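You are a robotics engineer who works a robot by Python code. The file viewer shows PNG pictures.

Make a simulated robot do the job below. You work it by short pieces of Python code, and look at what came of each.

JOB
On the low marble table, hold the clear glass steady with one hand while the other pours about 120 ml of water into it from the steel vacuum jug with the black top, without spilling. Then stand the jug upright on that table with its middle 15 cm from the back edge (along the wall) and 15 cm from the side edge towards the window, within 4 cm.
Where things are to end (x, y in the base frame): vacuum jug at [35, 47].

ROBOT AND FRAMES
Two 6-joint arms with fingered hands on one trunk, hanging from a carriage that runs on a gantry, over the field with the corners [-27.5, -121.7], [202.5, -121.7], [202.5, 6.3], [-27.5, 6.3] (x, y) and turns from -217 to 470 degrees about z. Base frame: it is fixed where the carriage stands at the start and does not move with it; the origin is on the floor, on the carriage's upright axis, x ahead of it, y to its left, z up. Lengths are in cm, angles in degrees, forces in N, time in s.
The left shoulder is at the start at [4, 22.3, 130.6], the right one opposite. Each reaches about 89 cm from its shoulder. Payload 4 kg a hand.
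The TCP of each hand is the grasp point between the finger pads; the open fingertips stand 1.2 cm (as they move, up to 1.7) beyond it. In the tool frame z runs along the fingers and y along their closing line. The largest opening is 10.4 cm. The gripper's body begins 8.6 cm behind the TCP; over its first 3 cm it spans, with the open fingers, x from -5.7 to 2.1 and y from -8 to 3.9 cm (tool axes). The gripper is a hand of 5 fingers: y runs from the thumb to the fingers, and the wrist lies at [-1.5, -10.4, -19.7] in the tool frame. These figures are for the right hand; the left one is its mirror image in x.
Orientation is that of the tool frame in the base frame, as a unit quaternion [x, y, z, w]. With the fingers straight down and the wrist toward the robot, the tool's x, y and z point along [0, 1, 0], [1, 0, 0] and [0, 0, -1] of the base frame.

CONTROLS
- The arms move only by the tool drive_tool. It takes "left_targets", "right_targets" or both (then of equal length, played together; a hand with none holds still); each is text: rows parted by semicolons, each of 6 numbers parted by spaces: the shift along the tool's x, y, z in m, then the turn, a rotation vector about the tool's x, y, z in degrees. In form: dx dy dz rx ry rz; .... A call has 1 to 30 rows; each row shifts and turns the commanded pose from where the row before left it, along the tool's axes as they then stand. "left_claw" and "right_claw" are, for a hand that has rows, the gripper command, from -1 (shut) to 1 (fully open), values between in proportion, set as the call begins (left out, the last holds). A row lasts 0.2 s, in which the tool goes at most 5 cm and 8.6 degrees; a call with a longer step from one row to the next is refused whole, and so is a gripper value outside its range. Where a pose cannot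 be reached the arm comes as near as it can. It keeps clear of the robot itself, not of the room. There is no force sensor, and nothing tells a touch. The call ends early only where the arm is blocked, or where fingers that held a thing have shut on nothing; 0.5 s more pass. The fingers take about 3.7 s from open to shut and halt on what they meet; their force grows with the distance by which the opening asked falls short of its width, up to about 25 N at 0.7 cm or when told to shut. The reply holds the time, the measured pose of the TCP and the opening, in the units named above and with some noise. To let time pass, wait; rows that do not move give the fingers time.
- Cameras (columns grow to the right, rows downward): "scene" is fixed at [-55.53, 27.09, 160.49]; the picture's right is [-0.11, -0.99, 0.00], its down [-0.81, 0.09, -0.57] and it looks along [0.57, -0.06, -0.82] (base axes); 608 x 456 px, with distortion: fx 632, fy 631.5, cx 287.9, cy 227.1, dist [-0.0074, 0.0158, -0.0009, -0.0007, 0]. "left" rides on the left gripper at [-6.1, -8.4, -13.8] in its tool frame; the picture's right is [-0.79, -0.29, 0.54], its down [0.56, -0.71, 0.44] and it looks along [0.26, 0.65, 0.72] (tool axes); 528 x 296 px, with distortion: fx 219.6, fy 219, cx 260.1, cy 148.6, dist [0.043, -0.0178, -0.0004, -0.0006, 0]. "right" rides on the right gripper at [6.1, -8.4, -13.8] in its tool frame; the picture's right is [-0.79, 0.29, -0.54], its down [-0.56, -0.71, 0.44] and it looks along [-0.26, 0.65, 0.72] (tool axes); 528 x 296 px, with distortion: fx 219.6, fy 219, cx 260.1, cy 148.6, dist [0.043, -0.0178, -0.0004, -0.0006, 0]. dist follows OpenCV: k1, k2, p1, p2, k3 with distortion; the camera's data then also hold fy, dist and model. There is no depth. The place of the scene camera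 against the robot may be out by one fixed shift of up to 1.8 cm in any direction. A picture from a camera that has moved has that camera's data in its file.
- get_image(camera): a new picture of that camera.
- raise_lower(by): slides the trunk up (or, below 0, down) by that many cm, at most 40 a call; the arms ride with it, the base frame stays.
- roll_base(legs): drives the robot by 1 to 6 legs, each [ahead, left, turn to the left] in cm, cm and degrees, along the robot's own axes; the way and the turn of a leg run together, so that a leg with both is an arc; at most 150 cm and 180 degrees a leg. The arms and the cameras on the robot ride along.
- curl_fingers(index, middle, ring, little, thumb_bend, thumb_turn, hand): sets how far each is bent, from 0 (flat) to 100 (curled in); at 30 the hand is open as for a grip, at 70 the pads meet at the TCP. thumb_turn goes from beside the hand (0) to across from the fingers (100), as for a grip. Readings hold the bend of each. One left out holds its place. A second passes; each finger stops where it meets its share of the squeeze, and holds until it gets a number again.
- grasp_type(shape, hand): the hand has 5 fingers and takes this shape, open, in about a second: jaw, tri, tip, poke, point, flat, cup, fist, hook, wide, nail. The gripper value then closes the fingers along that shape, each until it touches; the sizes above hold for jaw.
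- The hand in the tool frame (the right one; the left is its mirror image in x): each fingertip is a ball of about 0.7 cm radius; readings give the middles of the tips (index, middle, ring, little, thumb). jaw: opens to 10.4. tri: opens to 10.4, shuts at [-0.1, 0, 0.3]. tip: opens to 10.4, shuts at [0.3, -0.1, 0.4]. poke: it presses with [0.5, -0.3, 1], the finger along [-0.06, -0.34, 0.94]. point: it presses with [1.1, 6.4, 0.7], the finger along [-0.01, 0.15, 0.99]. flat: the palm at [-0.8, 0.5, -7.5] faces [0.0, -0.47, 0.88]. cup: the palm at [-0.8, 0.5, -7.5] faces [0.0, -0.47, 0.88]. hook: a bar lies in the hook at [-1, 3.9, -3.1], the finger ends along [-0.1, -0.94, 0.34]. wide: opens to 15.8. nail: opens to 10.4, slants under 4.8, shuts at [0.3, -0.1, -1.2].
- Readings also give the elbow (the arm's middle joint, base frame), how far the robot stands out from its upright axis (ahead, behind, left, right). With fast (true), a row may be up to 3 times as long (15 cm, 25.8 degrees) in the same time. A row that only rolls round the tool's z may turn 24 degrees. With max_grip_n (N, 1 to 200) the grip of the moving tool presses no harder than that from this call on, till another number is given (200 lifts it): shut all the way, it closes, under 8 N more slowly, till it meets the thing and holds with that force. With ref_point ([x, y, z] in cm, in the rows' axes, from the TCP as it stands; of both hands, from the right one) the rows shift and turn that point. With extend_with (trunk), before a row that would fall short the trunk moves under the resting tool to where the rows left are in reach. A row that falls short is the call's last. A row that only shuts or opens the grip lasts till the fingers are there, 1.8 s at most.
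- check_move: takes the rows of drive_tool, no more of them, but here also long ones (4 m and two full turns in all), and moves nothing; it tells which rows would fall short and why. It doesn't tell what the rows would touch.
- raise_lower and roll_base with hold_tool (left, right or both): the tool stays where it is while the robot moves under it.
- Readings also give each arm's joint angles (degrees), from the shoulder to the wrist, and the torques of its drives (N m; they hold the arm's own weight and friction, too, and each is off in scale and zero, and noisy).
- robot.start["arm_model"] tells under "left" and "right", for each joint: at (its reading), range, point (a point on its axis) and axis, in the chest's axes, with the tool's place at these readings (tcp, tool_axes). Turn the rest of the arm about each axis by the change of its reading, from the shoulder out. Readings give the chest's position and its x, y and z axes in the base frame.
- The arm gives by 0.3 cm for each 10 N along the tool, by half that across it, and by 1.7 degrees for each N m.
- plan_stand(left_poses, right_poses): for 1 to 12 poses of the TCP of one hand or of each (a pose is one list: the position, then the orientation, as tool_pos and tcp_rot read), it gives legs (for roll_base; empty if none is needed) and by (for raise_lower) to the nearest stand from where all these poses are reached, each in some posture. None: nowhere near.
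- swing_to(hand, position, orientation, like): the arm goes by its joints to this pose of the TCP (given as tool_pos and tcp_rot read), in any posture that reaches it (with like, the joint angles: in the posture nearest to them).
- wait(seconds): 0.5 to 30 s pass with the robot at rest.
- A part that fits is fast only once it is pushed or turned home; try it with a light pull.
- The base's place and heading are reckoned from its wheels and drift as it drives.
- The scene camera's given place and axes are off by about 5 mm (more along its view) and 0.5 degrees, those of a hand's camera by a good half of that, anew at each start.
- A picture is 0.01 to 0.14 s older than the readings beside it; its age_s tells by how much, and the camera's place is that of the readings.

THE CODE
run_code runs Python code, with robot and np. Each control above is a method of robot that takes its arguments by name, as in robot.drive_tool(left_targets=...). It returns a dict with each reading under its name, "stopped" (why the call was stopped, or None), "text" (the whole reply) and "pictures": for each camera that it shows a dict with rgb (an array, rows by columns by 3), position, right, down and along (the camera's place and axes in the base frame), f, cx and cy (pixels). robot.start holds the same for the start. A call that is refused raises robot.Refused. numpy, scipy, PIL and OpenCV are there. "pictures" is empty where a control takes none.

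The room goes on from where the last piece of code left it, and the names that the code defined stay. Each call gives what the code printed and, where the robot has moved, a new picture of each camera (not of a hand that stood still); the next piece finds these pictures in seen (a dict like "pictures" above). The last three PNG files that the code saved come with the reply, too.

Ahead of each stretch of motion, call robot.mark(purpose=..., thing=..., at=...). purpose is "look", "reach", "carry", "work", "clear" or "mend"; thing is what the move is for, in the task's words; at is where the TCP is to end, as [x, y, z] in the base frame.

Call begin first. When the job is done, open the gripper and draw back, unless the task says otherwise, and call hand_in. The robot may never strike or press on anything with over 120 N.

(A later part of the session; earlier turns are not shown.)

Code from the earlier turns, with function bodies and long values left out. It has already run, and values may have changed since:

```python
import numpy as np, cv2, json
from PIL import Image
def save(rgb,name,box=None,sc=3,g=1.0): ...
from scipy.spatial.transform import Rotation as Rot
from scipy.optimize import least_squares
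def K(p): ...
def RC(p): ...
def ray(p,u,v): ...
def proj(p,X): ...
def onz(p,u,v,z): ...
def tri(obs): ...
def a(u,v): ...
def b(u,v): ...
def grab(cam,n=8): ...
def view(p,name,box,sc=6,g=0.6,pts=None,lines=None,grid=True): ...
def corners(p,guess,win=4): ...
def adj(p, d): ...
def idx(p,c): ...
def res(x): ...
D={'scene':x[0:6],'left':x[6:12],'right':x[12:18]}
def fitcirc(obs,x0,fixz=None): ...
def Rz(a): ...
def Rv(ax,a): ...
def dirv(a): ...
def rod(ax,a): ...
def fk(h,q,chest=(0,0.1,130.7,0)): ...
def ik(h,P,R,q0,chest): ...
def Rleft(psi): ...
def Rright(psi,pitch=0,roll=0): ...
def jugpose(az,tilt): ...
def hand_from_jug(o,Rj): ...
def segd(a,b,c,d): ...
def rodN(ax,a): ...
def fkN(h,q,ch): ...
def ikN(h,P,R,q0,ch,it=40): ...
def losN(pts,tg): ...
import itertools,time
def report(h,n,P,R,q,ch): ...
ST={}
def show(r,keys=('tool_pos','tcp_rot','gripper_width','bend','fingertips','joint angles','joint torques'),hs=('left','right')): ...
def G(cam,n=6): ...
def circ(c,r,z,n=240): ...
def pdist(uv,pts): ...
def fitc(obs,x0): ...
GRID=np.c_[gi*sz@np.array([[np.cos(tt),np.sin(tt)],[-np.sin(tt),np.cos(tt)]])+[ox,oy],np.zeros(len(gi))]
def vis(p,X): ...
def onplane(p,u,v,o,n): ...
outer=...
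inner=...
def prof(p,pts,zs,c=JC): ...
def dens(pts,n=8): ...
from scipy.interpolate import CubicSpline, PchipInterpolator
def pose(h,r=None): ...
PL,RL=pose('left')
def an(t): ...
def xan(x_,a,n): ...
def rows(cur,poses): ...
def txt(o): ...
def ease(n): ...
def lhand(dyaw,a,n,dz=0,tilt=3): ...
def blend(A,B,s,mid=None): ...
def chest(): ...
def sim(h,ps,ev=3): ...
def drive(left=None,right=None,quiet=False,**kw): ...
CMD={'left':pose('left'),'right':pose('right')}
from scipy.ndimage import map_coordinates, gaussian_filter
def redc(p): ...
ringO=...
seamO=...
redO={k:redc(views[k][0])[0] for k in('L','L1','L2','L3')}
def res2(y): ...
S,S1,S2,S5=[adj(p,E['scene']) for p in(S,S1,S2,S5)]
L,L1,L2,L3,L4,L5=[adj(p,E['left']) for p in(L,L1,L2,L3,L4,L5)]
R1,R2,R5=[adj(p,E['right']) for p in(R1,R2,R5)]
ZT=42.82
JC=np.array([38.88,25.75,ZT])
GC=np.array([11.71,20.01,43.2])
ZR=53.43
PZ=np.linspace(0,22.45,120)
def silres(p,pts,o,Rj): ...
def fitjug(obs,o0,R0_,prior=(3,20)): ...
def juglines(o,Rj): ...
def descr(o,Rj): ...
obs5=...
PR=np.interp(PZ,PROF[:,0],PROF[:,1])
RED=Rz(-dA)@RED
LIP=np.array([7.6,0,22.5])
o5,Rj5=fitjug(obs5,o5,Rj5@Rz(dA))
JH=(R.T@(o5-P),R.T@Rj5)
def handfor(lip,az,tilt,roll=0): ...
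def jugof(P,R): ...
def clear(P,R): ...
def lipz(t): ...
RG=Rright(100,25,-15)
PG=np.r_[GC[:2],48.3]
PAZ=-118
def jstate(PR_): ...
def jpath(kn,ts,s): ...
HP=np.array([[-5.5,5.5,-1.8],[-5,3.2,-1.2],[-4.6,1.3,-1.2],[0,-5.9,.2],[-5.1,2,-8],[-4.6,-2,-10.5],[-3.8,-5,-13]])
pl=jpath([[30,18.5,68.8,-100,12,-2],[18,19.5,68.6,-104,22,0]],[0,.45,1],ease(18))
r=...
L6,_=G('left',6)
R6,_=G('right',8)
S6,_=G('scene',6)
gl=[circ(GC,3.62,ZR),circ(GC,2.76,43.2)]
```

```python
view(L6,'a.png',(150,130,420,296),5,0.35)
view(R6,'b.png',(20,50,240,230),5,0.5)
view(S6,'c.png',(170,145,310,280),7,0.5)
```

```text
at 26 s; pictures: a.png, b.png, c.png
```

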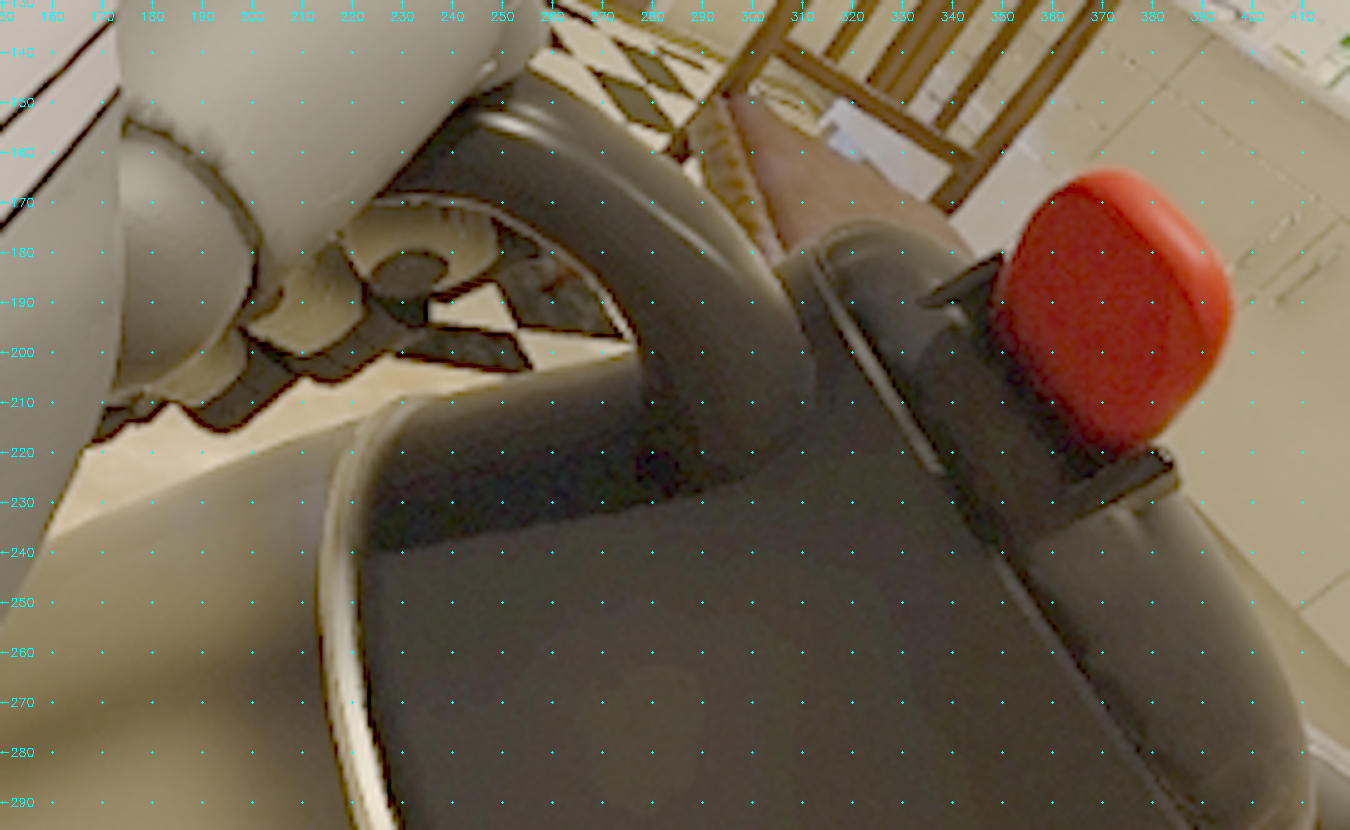

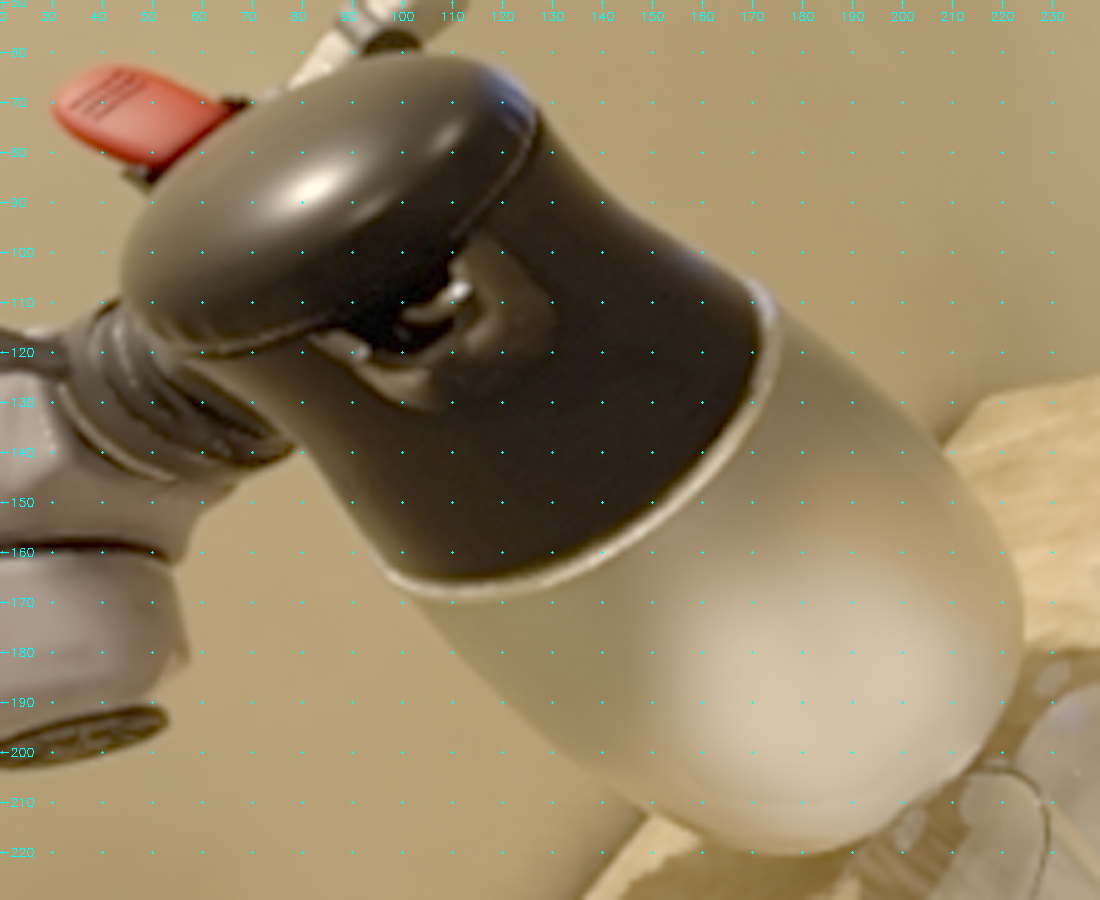

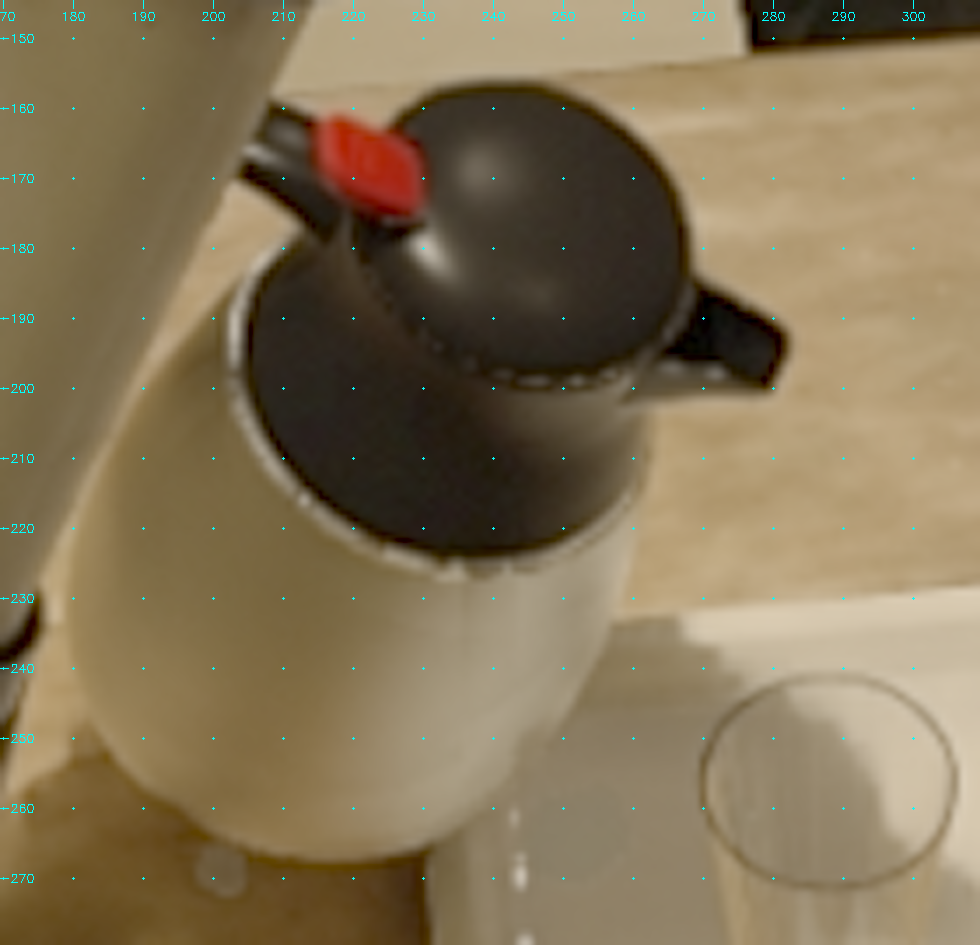

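```python
obs6=[(L6,'ring',[(231,211),(225,219),(222,231),(221,246),(222.5,263),(226,280),(230.5,294)]),(L6,'seam',[(311,181),(316,191),(326,206),(337,224),(350,244),(363,263),(376,280),(387,294)]),(L6,'red',np.array([372.5,191.5])),
(L6,'sil',[(161,237),(185,226),(210,216.5),(240,207.5),(260,203.5),(276,199.5)]),
(R6,'ring',[(97,162.5),(104,165.5),(115,166),(130,163),(145,155),(159,142),(168,129),(172,117)]),(R6,'seam',[(53,119.5),(65,120),(82,115),(116,91),(124,81),(127,73)]),(R6,'red',np.array([47,72.5])),(R6,'lip',np.array([104.5,119])),(R6,'sil',[(110,177),(130,198),(150,212),(170,220),(188,219),(205,209),(219,194),(224,174),(218,152),(203,134),(185,118),(150,94),(80,138)]),
(S6,'ring',[(210,181),(205,190),(206,203),(214,215.5),(226,222.5),(240,224),(253,220)]),(S6,'seam',[(222,183),(229,192),(238,197.5),(250,199),(260,196),(267.5,188)]),(S6,'red',np.array([222,168])),(S6,'lip',np.array([281,196])),(S6,'sil',[(191,198),(182,215),(179,233),(183,249),(195,261),(215,267.5),(234,264),(247,251),(256,236)])]
P,R=pose('left'); o,Rj=jugof(P,R)
o6,Rj6=fitjug(obs6,o+[-3,0,0],Rj@Rz(-15)); descr(o6,Rj6)
JH5=JH; JH=(R.T@(o6-P),R.T@Rj6)
def hin(JH): print('handle in hand',[an(JH[0]+JH[1]@np.array([-r_,0,z_])).round(1).tolist() for r_,z_ in[(7,21.1),(9.3,20.4),(10.2,19.4),(10.7,18.1),(11,16.4),(11.17,14.2),(11.2,11.6),(11.1,8)]])
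hin(JH5);hin(JH)
print([an(t).round(1).tolist() for t in ST['left_fingertips']])
view(L6,'a.png',(150,130,420,296),5,0.35,lines=juglines(o6,Rj6),pts=np.array(ST['left_fingertips'])@R.T+P)
view(S6,'c.png',(170,145,310,280),7,0.5,lines=juglines(o6,Rj6))
```

```text
[1.3, 1.8, 0.3, 1.6, 1.3, 1.1, 1.4, 1.8, 1.3, 1.3, 0.9, 0.8, 1.7, 1.1]
jug o [19.56 34.96 50.71] az,roll,tilt [-114.6   -3.3   19.9] lip [14.36 21.07 69.25] lowest 48.41
handle in hand [[-2.4, 1.9, 4.8], [-1.9, 1.4, 2.5], [-1.0, 1.1, 1.6], [0.3, 0.8, 1.0], [1.9, 0.6, 0.6], [4.1, 0.3, 0.3], [6.7, 0.1, 0.1], [10.3, -0.3, 0.0]]
handle in hand [[-2.6, 0.6, 4.5], [-2.0, 0.5, 2.2], [-1.0, 0.4, 1.3], [0.2, 0.3, 0.7], [1.9, 0.2, 0.4], [4.1, -0.0, 0.2], [6.7, -0.2, 0.0], [10.3, -0.5, 0.0]]
[[-0.6, 0.1, 2.5], [1.0, 0.1, 1.7], [2.7, 0.0, 1.4], [4.4, 0.4, 1.9], [-3.9, 5.7, 0.6]]
at 26 s; pictures: a.png, c.png
```

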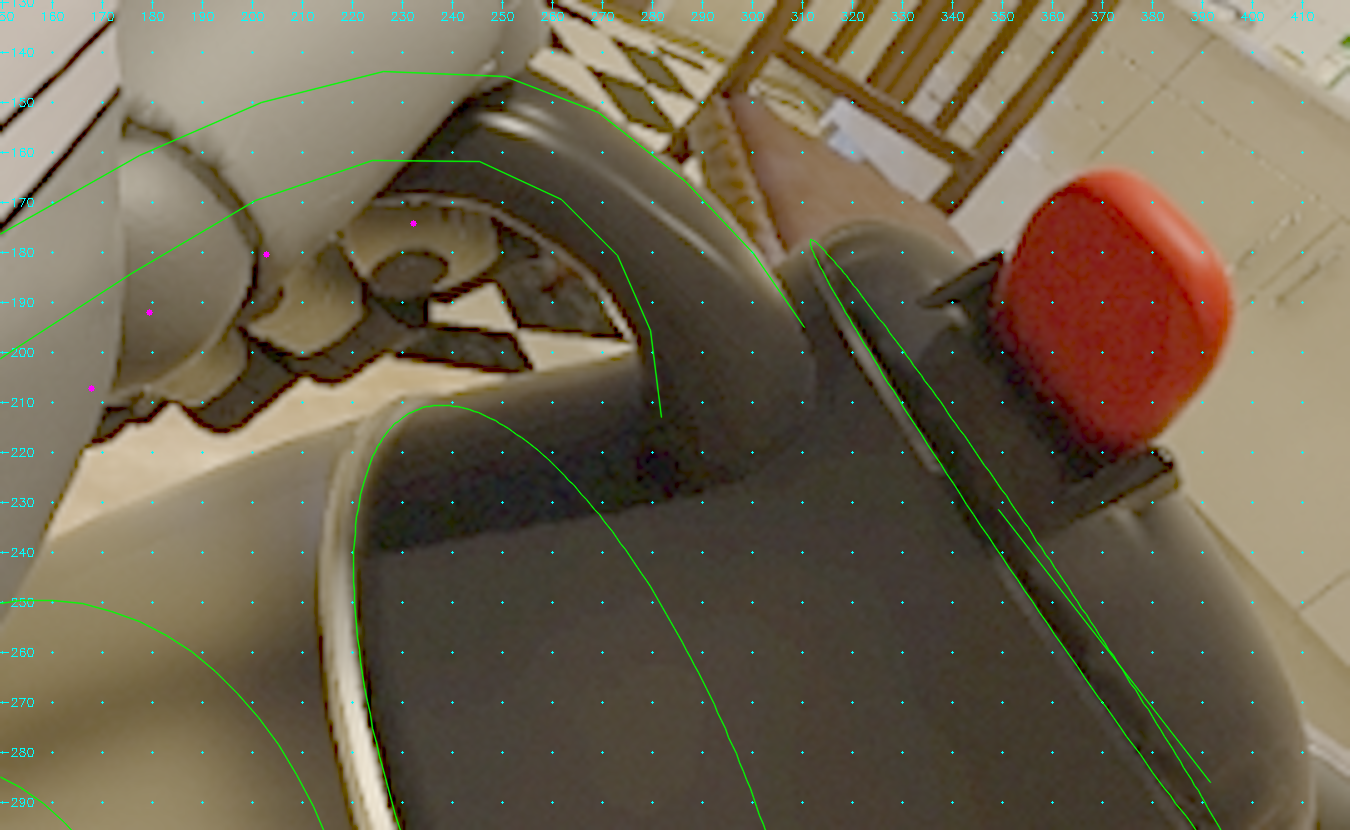

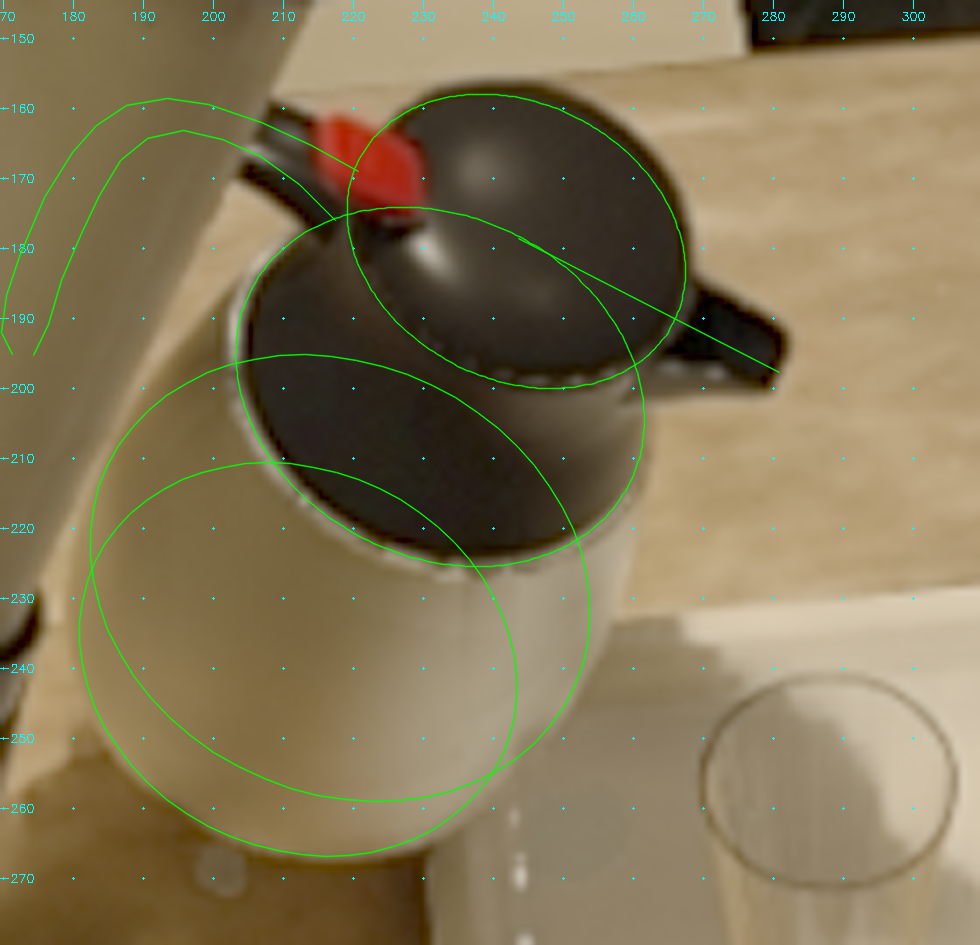

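```python
def toolplane(p,u,v,xx,P,R):
    return an(R.T@(onplane(p,u,v,P+R@[xx,0,0],R[:,0])-P)).round(2)
def handgrid(P,R,xx):
    ls=[np.array([P+R@xan(xx,a,n) for n in(-3,5)]) for a in(-6,-4,-2,0,2,4,6,8)]+[np.array([P+R@xan(xx,a,n) for a in(-6,8)]) for n in(-2,0,2,4)]
    return ls
def rect(p,fn,xs,ys,name,g=0.6,sc=60):
    A,B=np.meshgrid(np.arange(xs[0],xs[1],1/sc),np.arange(ys[0],ys[1],1/sc))
    o=fn(0,0);W=o+A.ravel()[:,None]*(fn(1,0)-o)+B.ravel()[:,None]*(fn(0,1)-o)
    uv=proj(p,W).reshape(*A.shape,2).astype(np.float32)
    im=cv2.remap(p['rgbf'].astype(np.float32),uv[...,0],uv[...,1],cv2.INTER_CUBIC).clip(0,255); im=(255*(im/255)**g).astype(np.uint8)
    for a in range(int(xs[0])+1,int(xs[1])):
        cv2.putText(im,str(a),(int((a-xs[0])*sc)-5,12),0,.4,(0,255,255),1)
        for b in range(int(ys[0])+1,int(ys[1])): cv2.circle(im,(int((a-xs[0])*sc),int((b-ys[0])*sc)),2,(0,255,255),-1)
    for b in range(int(ys[0])+1,int(ys[1])): cv2.putText(im,str(b),(2,int((b-ys[0])*sc)+4),0,.4,(0,255,255),1)
    Image.fromarray(im).save(name)
rect(S1,lambda a,n:PL+RL@xan(-1.2,a,n),(-10,10),(-6,7),'a.png')
P2=np.array([44.82,35.34,60.67]);R2_=Rot.from_quat([0.412,0.58,-0.4,0.578]).as_matrix()
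rect(R2,lambda a,x_:P2+R2_@xan(x_,a,0),(-12,8),(-7,8),'b.png',0.5)
view(L2,'c.png',(120,80,290,270),6,0.5)
```

```text
at 26 s; pictures: a.png, b.png, c.png
```

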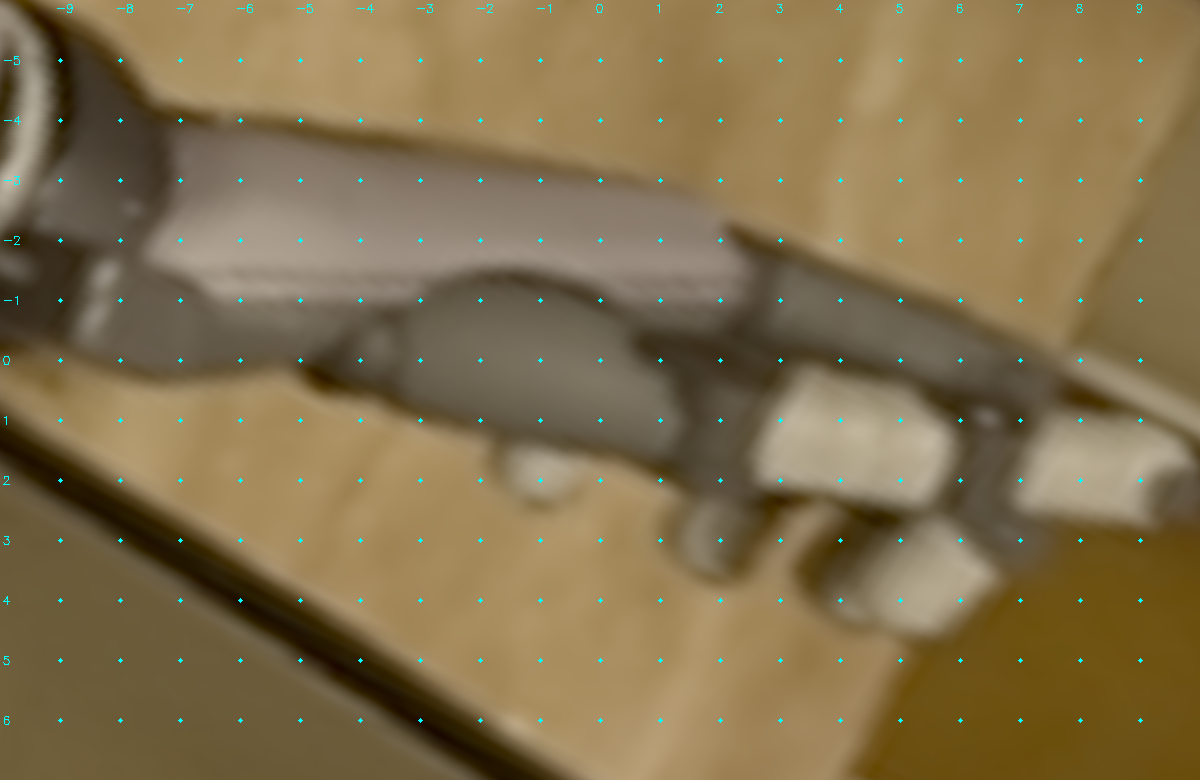

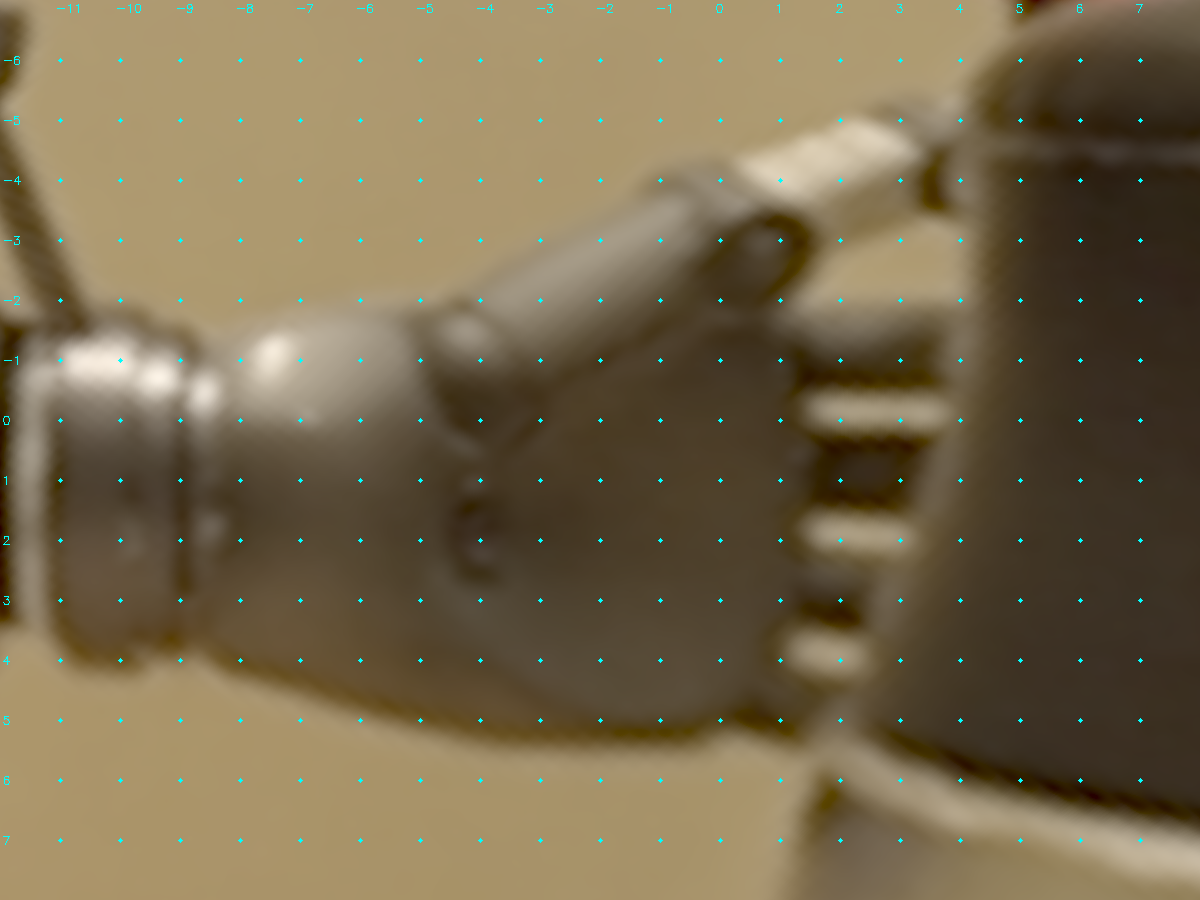

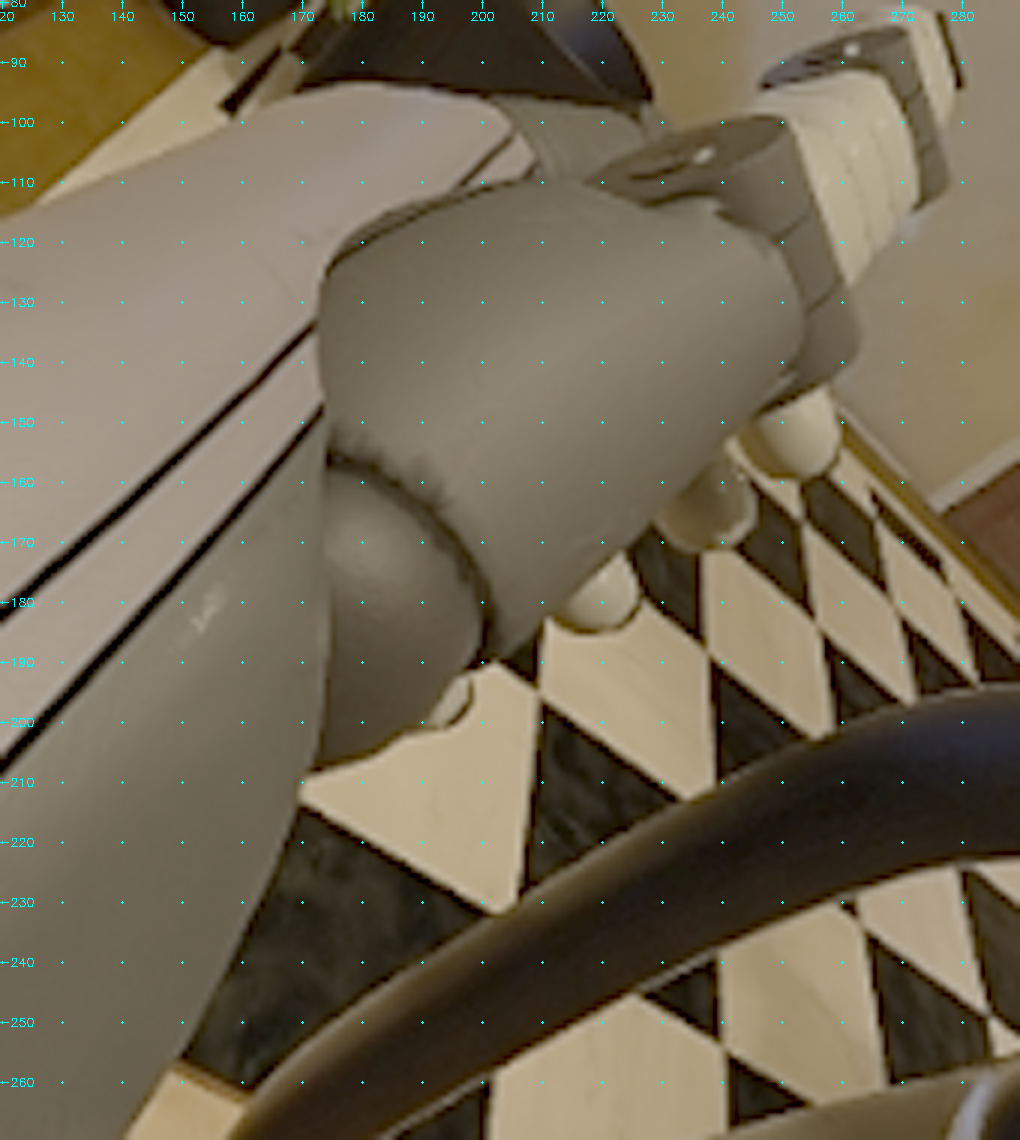

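```python
robot.mark(purpose='reach',thing='clear glass',at=PG.round(1).tolist())
r=robot.roll_base(legs=[[-8.8,0.9,11]],hold_tool='both'); show(r)
for h in CMD:
    P,R=pose(h); print(h,(P-CMD[h][0]).round(2),np.degrees(Rot.from_matrix(R@CMD[h][1].T).as_rotvec()).round(2))
print([an(t).round(1).tolist() for t in ST['left_fingertips']])
L7,_=G('left',6); R7,_=G('right',8); S7,_=G('scene',6); print(redc(L6),redc(L7))
view(L7,'a.png',(130,100,450,296),4,0.45,lines=juglines(*jugof(*pose('left'))))
view(R7,'b.png',(0,0,528,296),3,0.7,lines=gl+juglines(*jugof(*pose('left'))),pts=vis(R7,GRID))
```

```text
t 29.2 stopped None chest [-12.93, 5.42, 116.51] [-12.87, 5.34, 11.0]
left {'tool_pos': [21.99, 31.49, 69.67], 'tcp_rot': [0.599, 0.525, -0.382, 0.469], 'gripper_width': 0.1, 'bend': [96.0, 100.0, 100.0, 95.0, 74.0, 13.0], 'fingertips': [[-0.65, -0.58, -5.25], [1.02, -0.36, -5.9], [2.66, -0.15, -6.21], [4.38, 0.08, -6.14], [-4.98, 4.87, -4.22]], 'joint angles': [-4.6, 19.7, 0.0, 63.9, -64.6, 71.1, 134.5], 'joint torques': [11.02, 5.26, 0.23, 9.51, 3.41, 1.73, 0.86]}
right {'tool_pos': [13.48, 8.14, 59.7], 'tcp_rot': [0.535, 0.634, 0.357, -0.428], 'gripper_width': 10.37, 'bend': [30.0, 30.0, 30.0, 30.0, 30.0, 98.0], 'fingertips': [[1.05, 5.79, 0.3], [-0.95, 5.91, 0.46], [-3.15, 5.87, 0.0], [-5.44, 5.52, -1.77], [-0.05, -5.85, 0.18]], 'joint angles': [-29.3, -3.5, 0.0, 99.2, 80.9, -47.5, -25.1], 'joint torques': [-0.74, -2.12, 0.26, 7.09, 0.57, -0.15, -0.08]}
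left [ 0.05 -0.01 -0.15] [-0.08  0.   -0.18]
right [-0.31 -0.04 -0.08] [-0.26  0.26 -0.11]
[[-0.6, 0.1, 2.5], [1.0, -0.0, 1.8], [2.7, 0.0, 1.4], [4.4, 0.3, 1.4], [-5.0, 5.4, 0.8]]
(array([376.6, 188.2]), np.int32(1403)) (array([377.1, 187.4]), np.int32(1407))
at 29 s; pictures: scene, a.png, b.png
```

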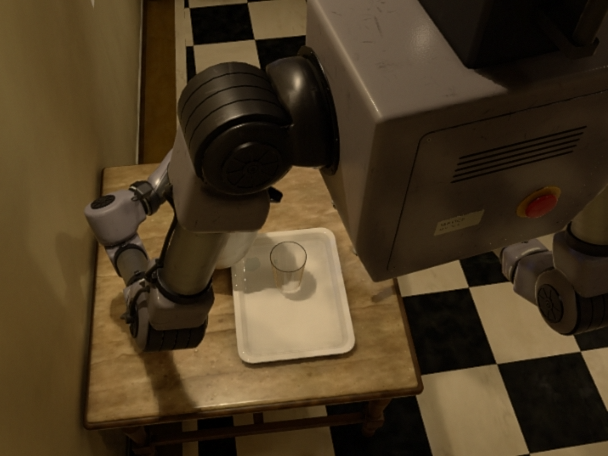

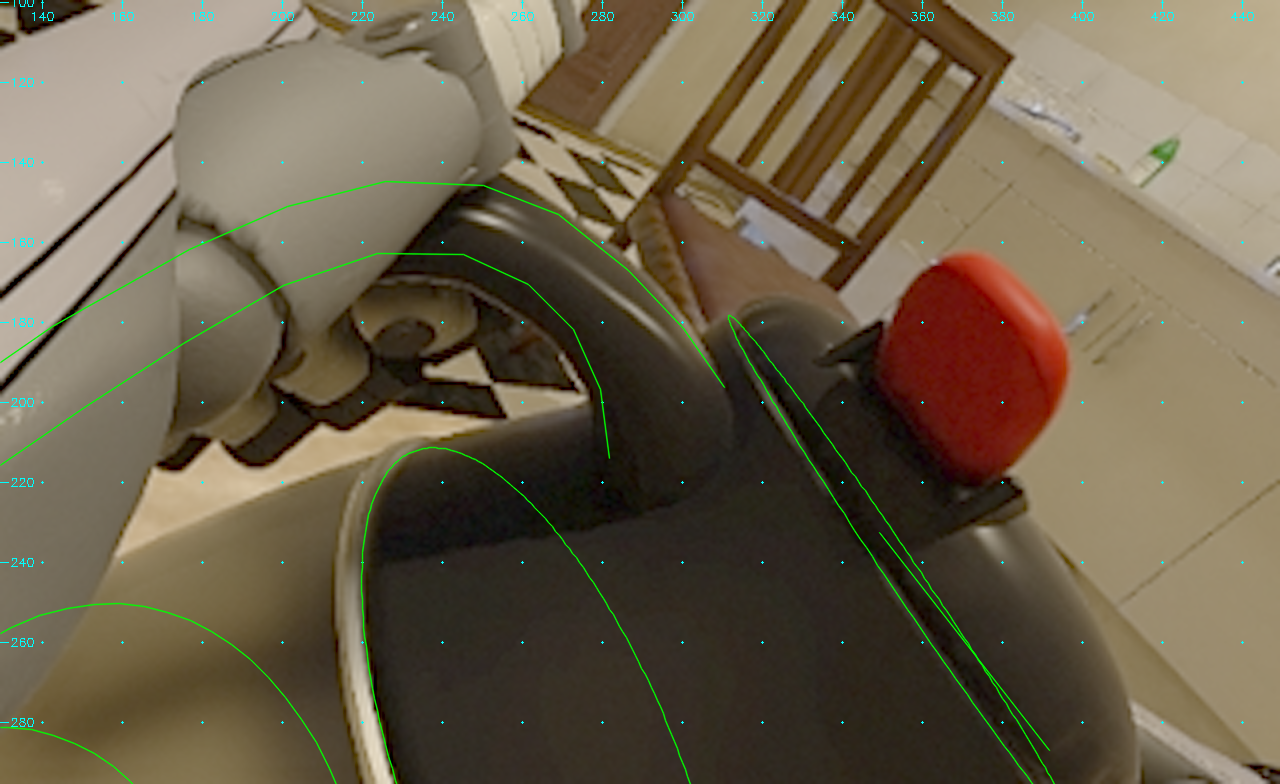

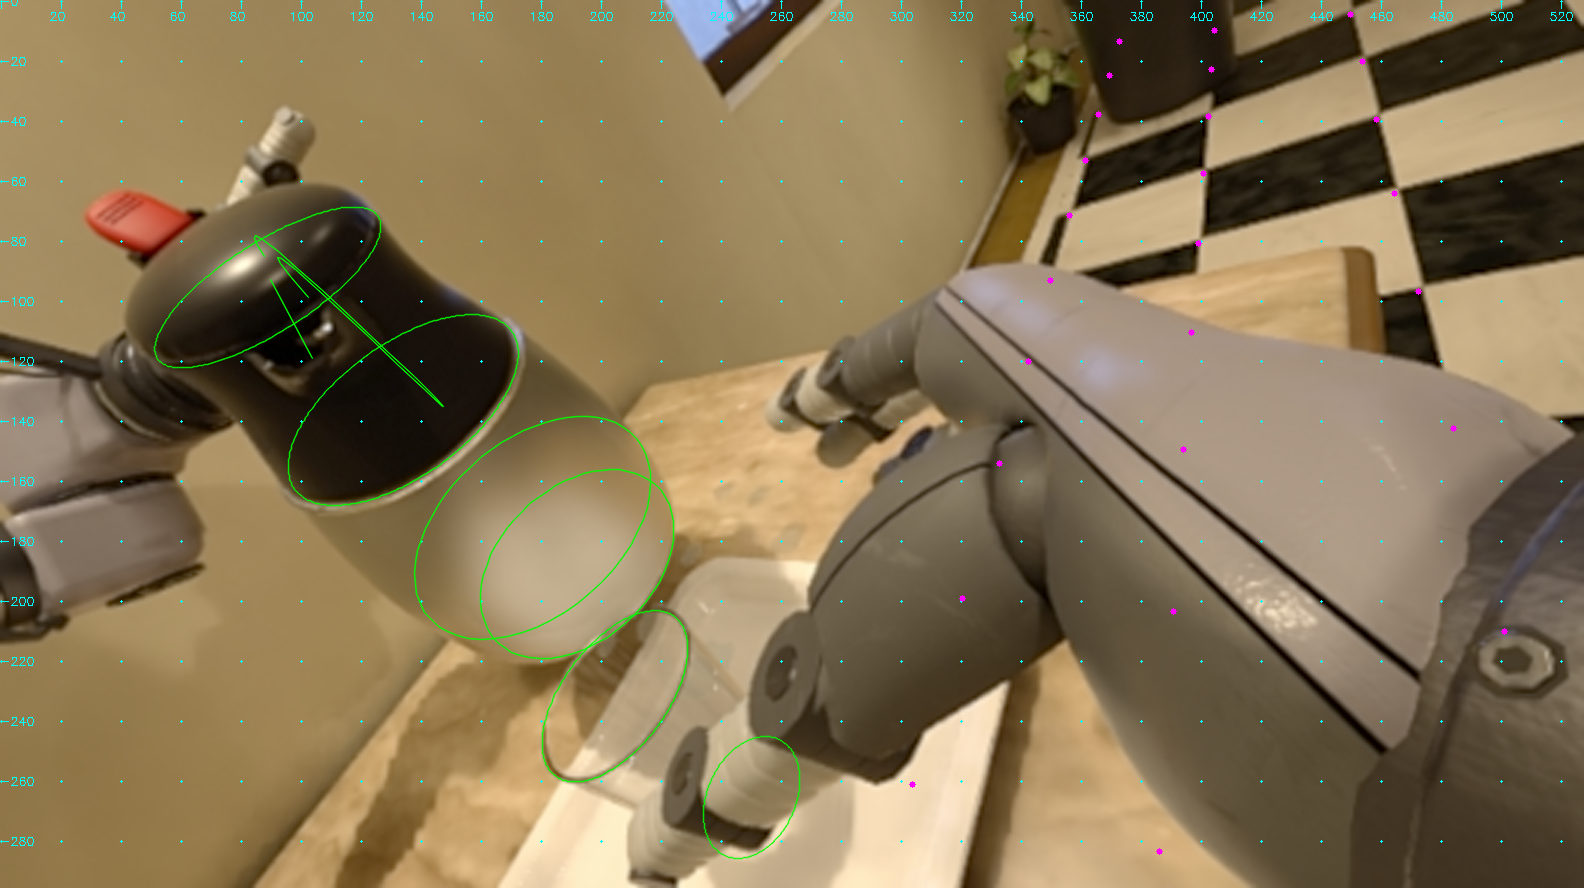

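```python
def snap(p,pts,w=2.0):
    g=gaussian_filter(p['rgbf'].mean(2),0.7); gy,gx=np.gradient(g); o=[]
    Jxx,Jxy,Jyy=[gaussian_filter(a,1.5) for a in(gx*gx,gx*gy,gy*gy)]
    for u,v in pts:
        a,b,c=[map_coordinates(m,[[v],[u]],order=1,mode='nearest')[0] for m in(Jxx,Jxy,Jyy)]
        th=.5*np.arctan2(2*b,a-c); d=np.array([np.cos(th),np.sin(th)]); t=np.arange(-w,w+.01,.1)
        m=np.abs(map_coordinates(gx,[v+t*d[1],u+t*d[0]],order=3,mode='nearest')*d[0]+map_coordinates(gy,[v+t*d[1],u+t*d[0]],order=3,mode='nearest')*d[1])
        i=np.argmax(m); o.append(np.array([u,v])+(t[i]*d if 0<i<len(t)-1 else 0))
    return np.array(o)
VW={'S':(S,'scene',0),'L':(L,'left',0),'L1':(L1,'left',0),'L2':(L2,'left',0),'L3':(L3,'left',0),'R2':(R2,'right',0),'L5':(L5,'left',1),'R5':(R5,'right',1),'S5':(S5,'scene',1),'L6':(L6,'left',2),'R6':(R6,'right',2),'S6':(S6,'scene',2)}
nm={id(v[0]):k for k,v in VW.items()}
OB=[(k,'ring',v) for k,v in ringO.items()]+[(k,'seam',v) for k,v in seamO.items()]+[(k,'red',v) for k,v in redO.items()]
OB+=[(nm[id(p)],kd,v) for p,kd,v in obs5+obs6]
OB+=[('S','lip',np.array([281.7,125])),('L','lip',np.array([409.8,111])),('R2','lip',np.array([228.5,6.5]))]
OB+=[('L1','sil',[(200,288),(215,277),(248,258.5),(268,253),(300,247.5),(320,245.5)]),('L','sil',[(335,170),(341,182),(370,205.5),(383,207),(396,205),(408,198),(418,175),(417,161),(411,147)]),('S','sil',[(221,146),(218,158),(217,172),(250,210),(265,207.5),(276,199),(283,174),(281.5,160),(278,148)]),('R2','sil',[(220,105),(230,122),(242,136),(250,30),(277,57),(290,74),(301,93)]),('L3','sil',[(180,224),(200,215.5),(232,203),(256,193.5),(285,187),(405,282.5),(392,287)]),('L2','sil',[(215,280),(235,271),(270,261),(312,254.5)])]
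OB+=[('L1','h',outer[1:-1]+inner[2:-1]),('L2','h',[(165,259),(190,239),(225,217),(260,200),(290,193.5),(320,201),(345,220),(172,276),(200,259),(230,241),(260,227),(290,222),(315,228),(330,241)]),
('L3','h',[(275,133.5),(290,143),(305,154),(314,165),(250,153),(263,155),(277,164),(287,174)]),('L5','h',[(268,148),(283,157),(294,168),(228,170),(244,169.5),(258,173.5),(269,181)]),('L6','h',[(265,150),(280,160),(293,170),(302,181),(228,168.5),(243,169.5),(258,177),(270,188)]),
('L','h',[(299,152),(301,161),(308,170),(314,176),(319,170),(313,163),(308,157),(316,150),(308,140.5)]),('R5','h',[(211,90),(216,99)])]
OB=[(k,kd,snap(VW[k][0],v) if kd in('ring','sil','h') else np.array(v,float)) for k,kd,v in OB]
hc0=np.array([[4.3,20.7],[7,21.15],[9.3,20.45],[10.5,18.6],[11.05,15.8],[11.25,12],[11.1,7.9]])
hn=np.gradient(hc0,axis=0); hn=np.c_[-hn[:,1],hn[:,0]]; hn/=np.linalg.norm(hn,axis=1)[:,None]
def hcen(m): 
    c=hc0+hn*m[16:23,None]; s=np.r_[0,np.cumsum(np.linalg.norm(np.diff(hc0,axis=0),axis=1))]; f=CubicSpline(s,c); t=np.linspace(0,s[-1],150); C=f(t);T=f(t,1);T/=np.linalg.norm(T,axis=1)[:,None]
    return np.c_[-C[:,0],0*t,C[:,1]],np.c_[-T[:,0],0*t,T[:,1]]
ND={}
for i,(k,kd,v) in enumerate(OB):
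    p=VW[k][0]; n_=cv2.undistortPoints(np.array(v,float).reshape(-1,1,2),K(p),np.array(p['dist'],float))[:,0]; d=np.c_[n_,np.ones(len(n_))]; ND[i]=d/np.linalg.norm(d,axis=1)[:,None]
def res3(z,sp=False):
    m=z[:25]; ps=z[25:43].reshape(3,6); E=dict(zip(('scene','left','right'),z[43:61].reshape(3,6))); vn=z[61:].reshape(-1,6); r=[]
    PO=[]
    for (o0,R0_),x_ in zip(((JC,jugpose(-110,0)),(o5,Rj5),(o6,Rj6)),ps):
        Rj=R0_@Rot.from_rotvec(np.radians(x_[3:])).as_matrix(); PO.append((o0+R0_@[0,0,18]+x_[:3]-Rj@[0,0,18],Rj))
    V={k:adj(p,E[c]+(vn[i] if c!='scene' else 0)) for i,(k,(p,c,j)) in enumerate(VW.items())}
    C,T=hcen(m); pr=PR+np.interp(PZ,[0,5,10,15,19,22],m[10:16])
    for i,(k,kd,v) in enumerate(OB):
        p=V[k]; o,Rj=PO[VW[k][2]]; c=Rj.T@(p['position']-o); d=ND[i]@RC(p)@Rj
        if kd in('ring','seam'):
            rr,zz=(5.73+m[0],15.39+m[1]) if kd=='ring' else (4.55+m[2],22.45+m[3])
            t=(zz-c[2])/d[:,2]; Q=circ([0,0],rr,zz,361); W=Q[None]-c; tt=(W*d[:,None]).sum(2); Dv=W-tt[...,None]*d[:,None]; j=np.linalg.norm(Dv,axis=2).argmin(1); a=np.arange(len(d))
            N=np.cross(d,np.c_[-Q[j,1],Q[j,0],0*j]); N/=np.linalg.norm(N,axis=1)[:,None]; r.append((Dv[a,j]*N).sum(1)*p['f']/tt[a,j]/(.4 if kd=='ring' else .8))
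        elif kd=='red': r.append((proj(p,Rj@(RED+m[4:7])+o)[0]-v)/1.2)
        elif kd=='lip': r.append((proj(p,Rj@(LIP+[m[7],0,m[8]])+o)[0]-v)/1.0)
        elif kd=='sil':
            t=(-(d[:,:2]@c[:2])/(d[:,:2]**2).sum(1))[:,None]+np.linspace(-14,14,141); Q=c+t[...,None]*d[:,None]
            rr=np.maximum(np.hypot(Q[...,0],Q[...,1])-np.interp(Q[...,2],PZ,pr),-Q[...,2]-m[9]); j=rr.argmin(1); a=np.arange(len(d)); r.append(rr[a,j]*p['f']/t[a,j]/.6)
        elif kd=='h':
            W=C[None]-c; tt=(W*d[:,None]).sum(2); Dv=W-tt[...,None]*d[:,None]; j=np.linalg.norm(Dv,axis=2).argmin(1); a=np.arange(len(d))
            N=np.cross(d,T[j]); N/=np.linalg.norm(N,axis=1)[:,None]; sup=np.sqrt(((.9+m[23])*N[:,1])**2+(.6+m[24])**2*(1-N[:,1]**2))
            r.append((np.abs((Dv[a,j]*N).sum(1))-sup)*p['f']/tt[a,j]/.6)
    if sp: return r,PO,V
    pri=[m/1.,ps[0,2:5]/[.05,.1,.1],(vn/([.07]*3+[.12]*3)).ravel()]+[(E[c]+D[c])/np.r_[[a]*3,[b]*3] for c,(a,b) in dict(scene=(1,.4),left=(.25,.25),right=(.25,.25)).items()]+[E[c]/np.r_[[.25]*3,[.12]*3] for c in E]
    return np.concatenate(r+pri)
t0=time.time()
z0=np.zeros(61+6*len(VW))
def jac(f,z,h=2e-3):
    f0=f(z); return np.stack([(f(z+h*np.eye(len(z))[i])-f0)/h for i in range(len(z))],1)
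s3=least_squares(res3,z0,jac=lambda z:jac(res3,z),loss='soft_l1',max_nfev=14); z3=s3.x
print(time.time()-t0,np.sqrt((s3.fun**2).mean())); print(z3[:25].round(2)); print(z3[25:61].reshape(-1,6).round(2))
r_,PO,V=res3(z3,True); C,T=hcen(z3[:25])
print([(OB[i][0],OB[i][1],float(np.abs(a).max().round(1))) for i,a in enumerate(r_) if np.abs(a).max()>2])
CAMT=np.array([-6.1,-8.4,-13.8])
P7,R7_=pose('left'); Mt=RC(L7)@R7_; ct=R7_.T@(L7['position']-P7); print(ct)
for k,j in(('L3',0),('L5',1),('L6',2)):
    p=adj(V[k],-z3[49:55]); o,Rj=PO[j]; Tt=lambda W:(W-p['position'])@RC(p).T@Mt+ct
    descr(o,Rj); print(k,[an(t).round(2).tolist() for t in Tt(C[[20,40,52,64,78,92,110,149]]@Rj.T+o)])
```

```text
14.591894388198853 3.0229000952143545
[-0.05  0.01 -0.06 -0.06  0.01 -0.02 -0.04 -0.11 -0.03  0.42 -0.11  0.05 -0.08  0.13 -0.08  0.06  0.85 -0.09 -0.13  0.09  0.07  0.04 -0.03  0.47  0.14]
[[-0.03 -0.06  0.01 -1.   -0.03 -0.85]
 [-0.06 -0.06 -0.01 -0.09  0.26  0.13]
 [ 0.02 -0.11  0.02 -0.2   0.29 -0.01]
 [ 0.09 -0.    0.    0.   -0.02 -0.  ]
 [ 0.22  0.2   0.12  0.17 -0.33 -0.17]
 [ 0.08 -0.06  0.07 -0.06 -0.03  0.12]]
[('L', 'ring', 4.9), ('L3', 'ring', 4.8), ('L5', 'ring', 2.6), ('R5', 'ring', 4.9), ('L6', 'ring', 4.0), ('R6', 'sil', 3.2), ('S6', 'sil', 3.2), ('L', 'sil', 48.8), ('R2', 'sil', 4.5), ('L1', 'h', 2.6), ('L2', 'h', 2.4), ('L3', 'h', 3.7), ('L5', 'h', 3.0), ('L6', 'h', 3.0)]
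[ -6.16304567  -8.2850029  -14.34016533]
jug o [38.55 25.79 42.84] az,roll,tilt [-110.9   -1.    -0. ] lip [36.21 18.57 65.34] lowest 42.72
L3 [[-3.67, 2.07, 5.19], [-2.93, 2.07, 2.91], [-1.92, 2.05, 1.9], [-0.58, 2.03, 1.3], [1.12, 2.01, 1.06], [2.85, 1.98, 1.02], [5.03, 1.95, 1.04], [9.75, 1.88, 1.5]]
jug o [38.89 28.57 46.06] az,roll,tilt [-98.2  -3.9   7.8] lip [38.82 17.89 67.28] lowest 45.05
L5 [[-2.47, 1.86, 5.2], [-2.05, 1.31, 2.9], [-1.18, 0.99, 1.81], [0.06, 0.72, 1.07], [1.71, 0.48, 0.65], [3.4, 0.28, 0.41], [5.57, 0.05, 0.19], [10.29, -0.38, 0.11]]
jug o [19.56 34.95 50.76] az,roll,tilt [-114.6   -3.5   20.2] lip [14.39 20.94 69.22] lowest 48.42
L6 [[-2.67, 0.75, 4.98], [-2.13, 0.65, 2.64], [-1.22, 0.55, 1.55], [0.07, 0.42, 0.83], [1.73, 0.27, 0.45], [3.44, 0.11, 0.27], [5.61, -0.08, 0.11], [10.33, -0.49, 0.17]]
at 29 s; pictures: none, as the robot has not moved
```

```python
keep=[i for i,(k,kd,v) in enumerate(OB) if not(k=='L' and kd=='sil')]
OB=[OB[i] for i in keep]; ND={j:ND[i] for j,i in enumerate(keep)}
s3=least_squares(res3,z0,jac=lambda z:jac(res3,z),loss='soft_l1',f_scale=1.5,max_nfev=20); z3=s3.x
print(np.sqrt((s3.fun**2).mean())); print(z3[:25].round(2)); print(z3[25:61].reshape(-1,6).round(2)); print(D)
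r_,PO,V=res3(z3,True); C,T=hcen(z3[:25])
print([(OB[i][0],OB[i][1],float(np.abs(a).max().round(1))) for i,a in enumerate(r_) if np.abs(a).max()>2])
Mt0=np.array([[-0.789,-0.2887,0.5423],[0.558,-0.706,0.4361],[0.257,0.6467,0.7182]])
for k,j in(('L3',0),('L5',1),('L6',2)):
    p=adj(V[k],-z3[49:55]-D['left']); o,Rj=PO[j]; Tt=lambda W:(W-p['position'])@RC(p).T@Mt0+CAMT
    descr(o,Rj); print(k,[an(t).round(2).tolist() for t in Tt(C[[20,40,52,64,78,92,110,149]]@Rj.T+o)])
```

```text
0.8877104024462938
[ 0.01 -0.16 -0.06 -0.19 -0.01  0.04 -0.14 -0.03 -0.15  0.34  0.11  0.1  -0.09  0.12 -0.09  0.07  0.77 -0.21 -0.2   0.12  0.15  0.15  0.13  0.45  0.14]
[[ 0.06  0.09  0.03 -0.01 -0.04 -1.07]
 [ 0.1   0.08 -0.01  0.01  0.37  0.07]
 [ 0.12 -0.05 -0.01 -0.22  0.5  -0.09]
 [ 0.    0.12 -0.07  0.03 -0.04  0.02]
 [-0.09  0.    0.1   0.02 -0.06  0.05]
 [ 0.17 -0.    0.11 -0.1   0.02  0.05]]
{'scene': array([-1.06264113,  0.35483932, -0.07820292,  0.01149567,  0.45657891,  0.15397463]), 'left': array([-0.16065237, -0.25254496, -0.2375589 , -0.0859955 ,  0.01478437, -0.0798956 ]), 'right': array([ 0.04374335,  0.05793637, -0.02625848,  0.06807558,  0.33097072, -0.29847655])}
[('L', 'ring', 4.3), ('L3', 'ring', 4.2), ('L5', 'ring', 2.7), ('R5', 'ring', 4.5), ('L6', 'ring', 3.7), ('R6', 'sil', 2.0), ('S6', 'sil', 2.6), ('R2', 'sil', 3.4), ('L1', 'h', 2.7), ('L3', 'h', 3.8), ('L5', 'h', 3.0), ('L6', 'h', 3.2)]
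jug o [38.93 25.83 42.85] az,roll,tilt [-111.1   -0.    -0. ] lip [36.21 18.75 65.36] lowest 42.85
L3 [[-3.58, 2.19, 5.2], [-2.91, 2.2, 2.96], [-1.94, 2.2, 1.92], [-0.63, 2.21, 1.26], [1.08, 2.21, 1.0], [2.81, 2.21, 0.95], [5.0, 2.22, 0.96], [9.73, 2.22, 1.37]]
jug o [39.08 28.73 46.07] az,roll,tilt [-98.3  -3.8   7.9] lip [38.96 18.02 67.27] lowest 45.05
L5 [[-2.37, 1.99, 5.2], [-2.0, 1.46, 2.95], [-1.2, 1.14, 1.83], [0.01, 0.86, 1.04], [1.66, 0.62, 0.59], [3.37, 0.42, 0.34], [5.53, 0.19, 0.1], [10.25, -0.25, -0.06]]
jug o [19.68 35.07 50.75] az,roll,tilt [-114.6   -3.5   20.4] lip [14.47 21.   69.16] lowest 48.39
L6 [[-2.55, 0.89, 4.99], [-2.08, 0.8, 2.7], [-1.22, 0.71, 1.58], [0.02, 0.58, 0.81], [1.69, 0.43, 0.39], [3.41, 0.27, 0.19], [5.58, 0.08, 0.0], [10.3, -0.34, -0.01]]
at 29 s; pictures: none, as the robot has not moved
```

```python
pr=blend(CMD['right'],(PG,RG),ease(14),mid=[12.6,13.5,50.8])
sim('right',pr,4)
c=robot.check_move(right_targets=txt(rows(CMD['right'],pr)))['text']; print(c)
if c.startswith('every row'):
    CMD['right']=(pose('right')[0]*.7+CMD['right'][0]*.3,pose('right')[1])
    pr=blend(CMD['right'],(PG,RG),ease(14),mid=[12.6,13.5,50.8])
    r=drive(None,pr)
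    R8,_=G('right',8); S8,_=G('scene',6); L8,_=G('left',2); print(redc(L8),ST['left_gripper_width'],ST['left_bend'])
    view(R8,'b.png',(150,90,340,296),5,0.7,lines=gl)
    view(S8,'c.png',(240,210,380,320),7,0.7,lines=gl)
```

```text
3 [13. 10. 56.] [-25.  -5.   0.  89.  87. -48. -37.] e [0.] m [18.] elb [-17. -15.  84.] fe [  9. -10.  68.] wr [  6. -10.  62.] los [31.]
7 [12. 15. 51.] [-15.  -7.   0.  66.  99. -49. -62.] e [0.] m [16.] elb [-11. -13.  83.] fe [10. -7. 61.] wr [ 6. -6. 56.] los [26.]
11 [12. 19. 49.] [ -4.  -9.   0.  42. 110. -52. -84.] e [0.] m [14.] elb [ -5. -10.  82.] fe [11. -3. 57.] wr [ 6. -2. 53.] los [22.]
13 [12. 20. 48.] [ -1.  -9.   0.  36. 112. -53. -88.] e [0.] m [14.] elb [ -3. -10.  82.] fe [11. -3. 56.] wr [ 6. -1. 53.] los [22.]
max step 0.0182 1.6
every row is in reach
right fingertips at the last pose, as now bent (base frame): [[16.5, 22.3, 50.3], [17.2, 21.7, 48.4], [18.0, 20.6, 46.8], [18.7, 18.0, 45.4], [5.9, 18.6, 46.7]]
t 32.5 stopped None chest [-12.94, 5.41, 116.51] [-12.87, 5.34, 11.0]
right {'tool_pos': [11.54, 19.96, 48.32], 'tcp_rot': [0.453, 0.712, 0.396, -0.361], 'gripper_width': 10.37, 'bend': [30.0, 30.0, 30.0, 30.0, 30.0, 98.0], 'fingertips': [[1.05, 5.79, 0.3], [-0.95, 5.91, 0.46], [-3.15, 5.87, 0.0], [-5.44, 5.52, -1.77], [-0.05, -5.85, 0.18]], 'joint angles': [-0.8, -9.0, 0.0, 35.5, 112.6, -53.3, -89.1], 'joint torques': [4.87, -5.75, 0.0, 3.21, 0.72, -1.01, -0.05]}
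right err [-0.17 -0.05  0.02] [-0.14 -0.19 -0.04]
(array([377.5, 187.1]), np.int32(1410)) 0.06 [97.0, 100.0, 100.0, 96.0, 74.0, 13.0]
at 32 s; pictures: scene, right, b.png, c.png
```

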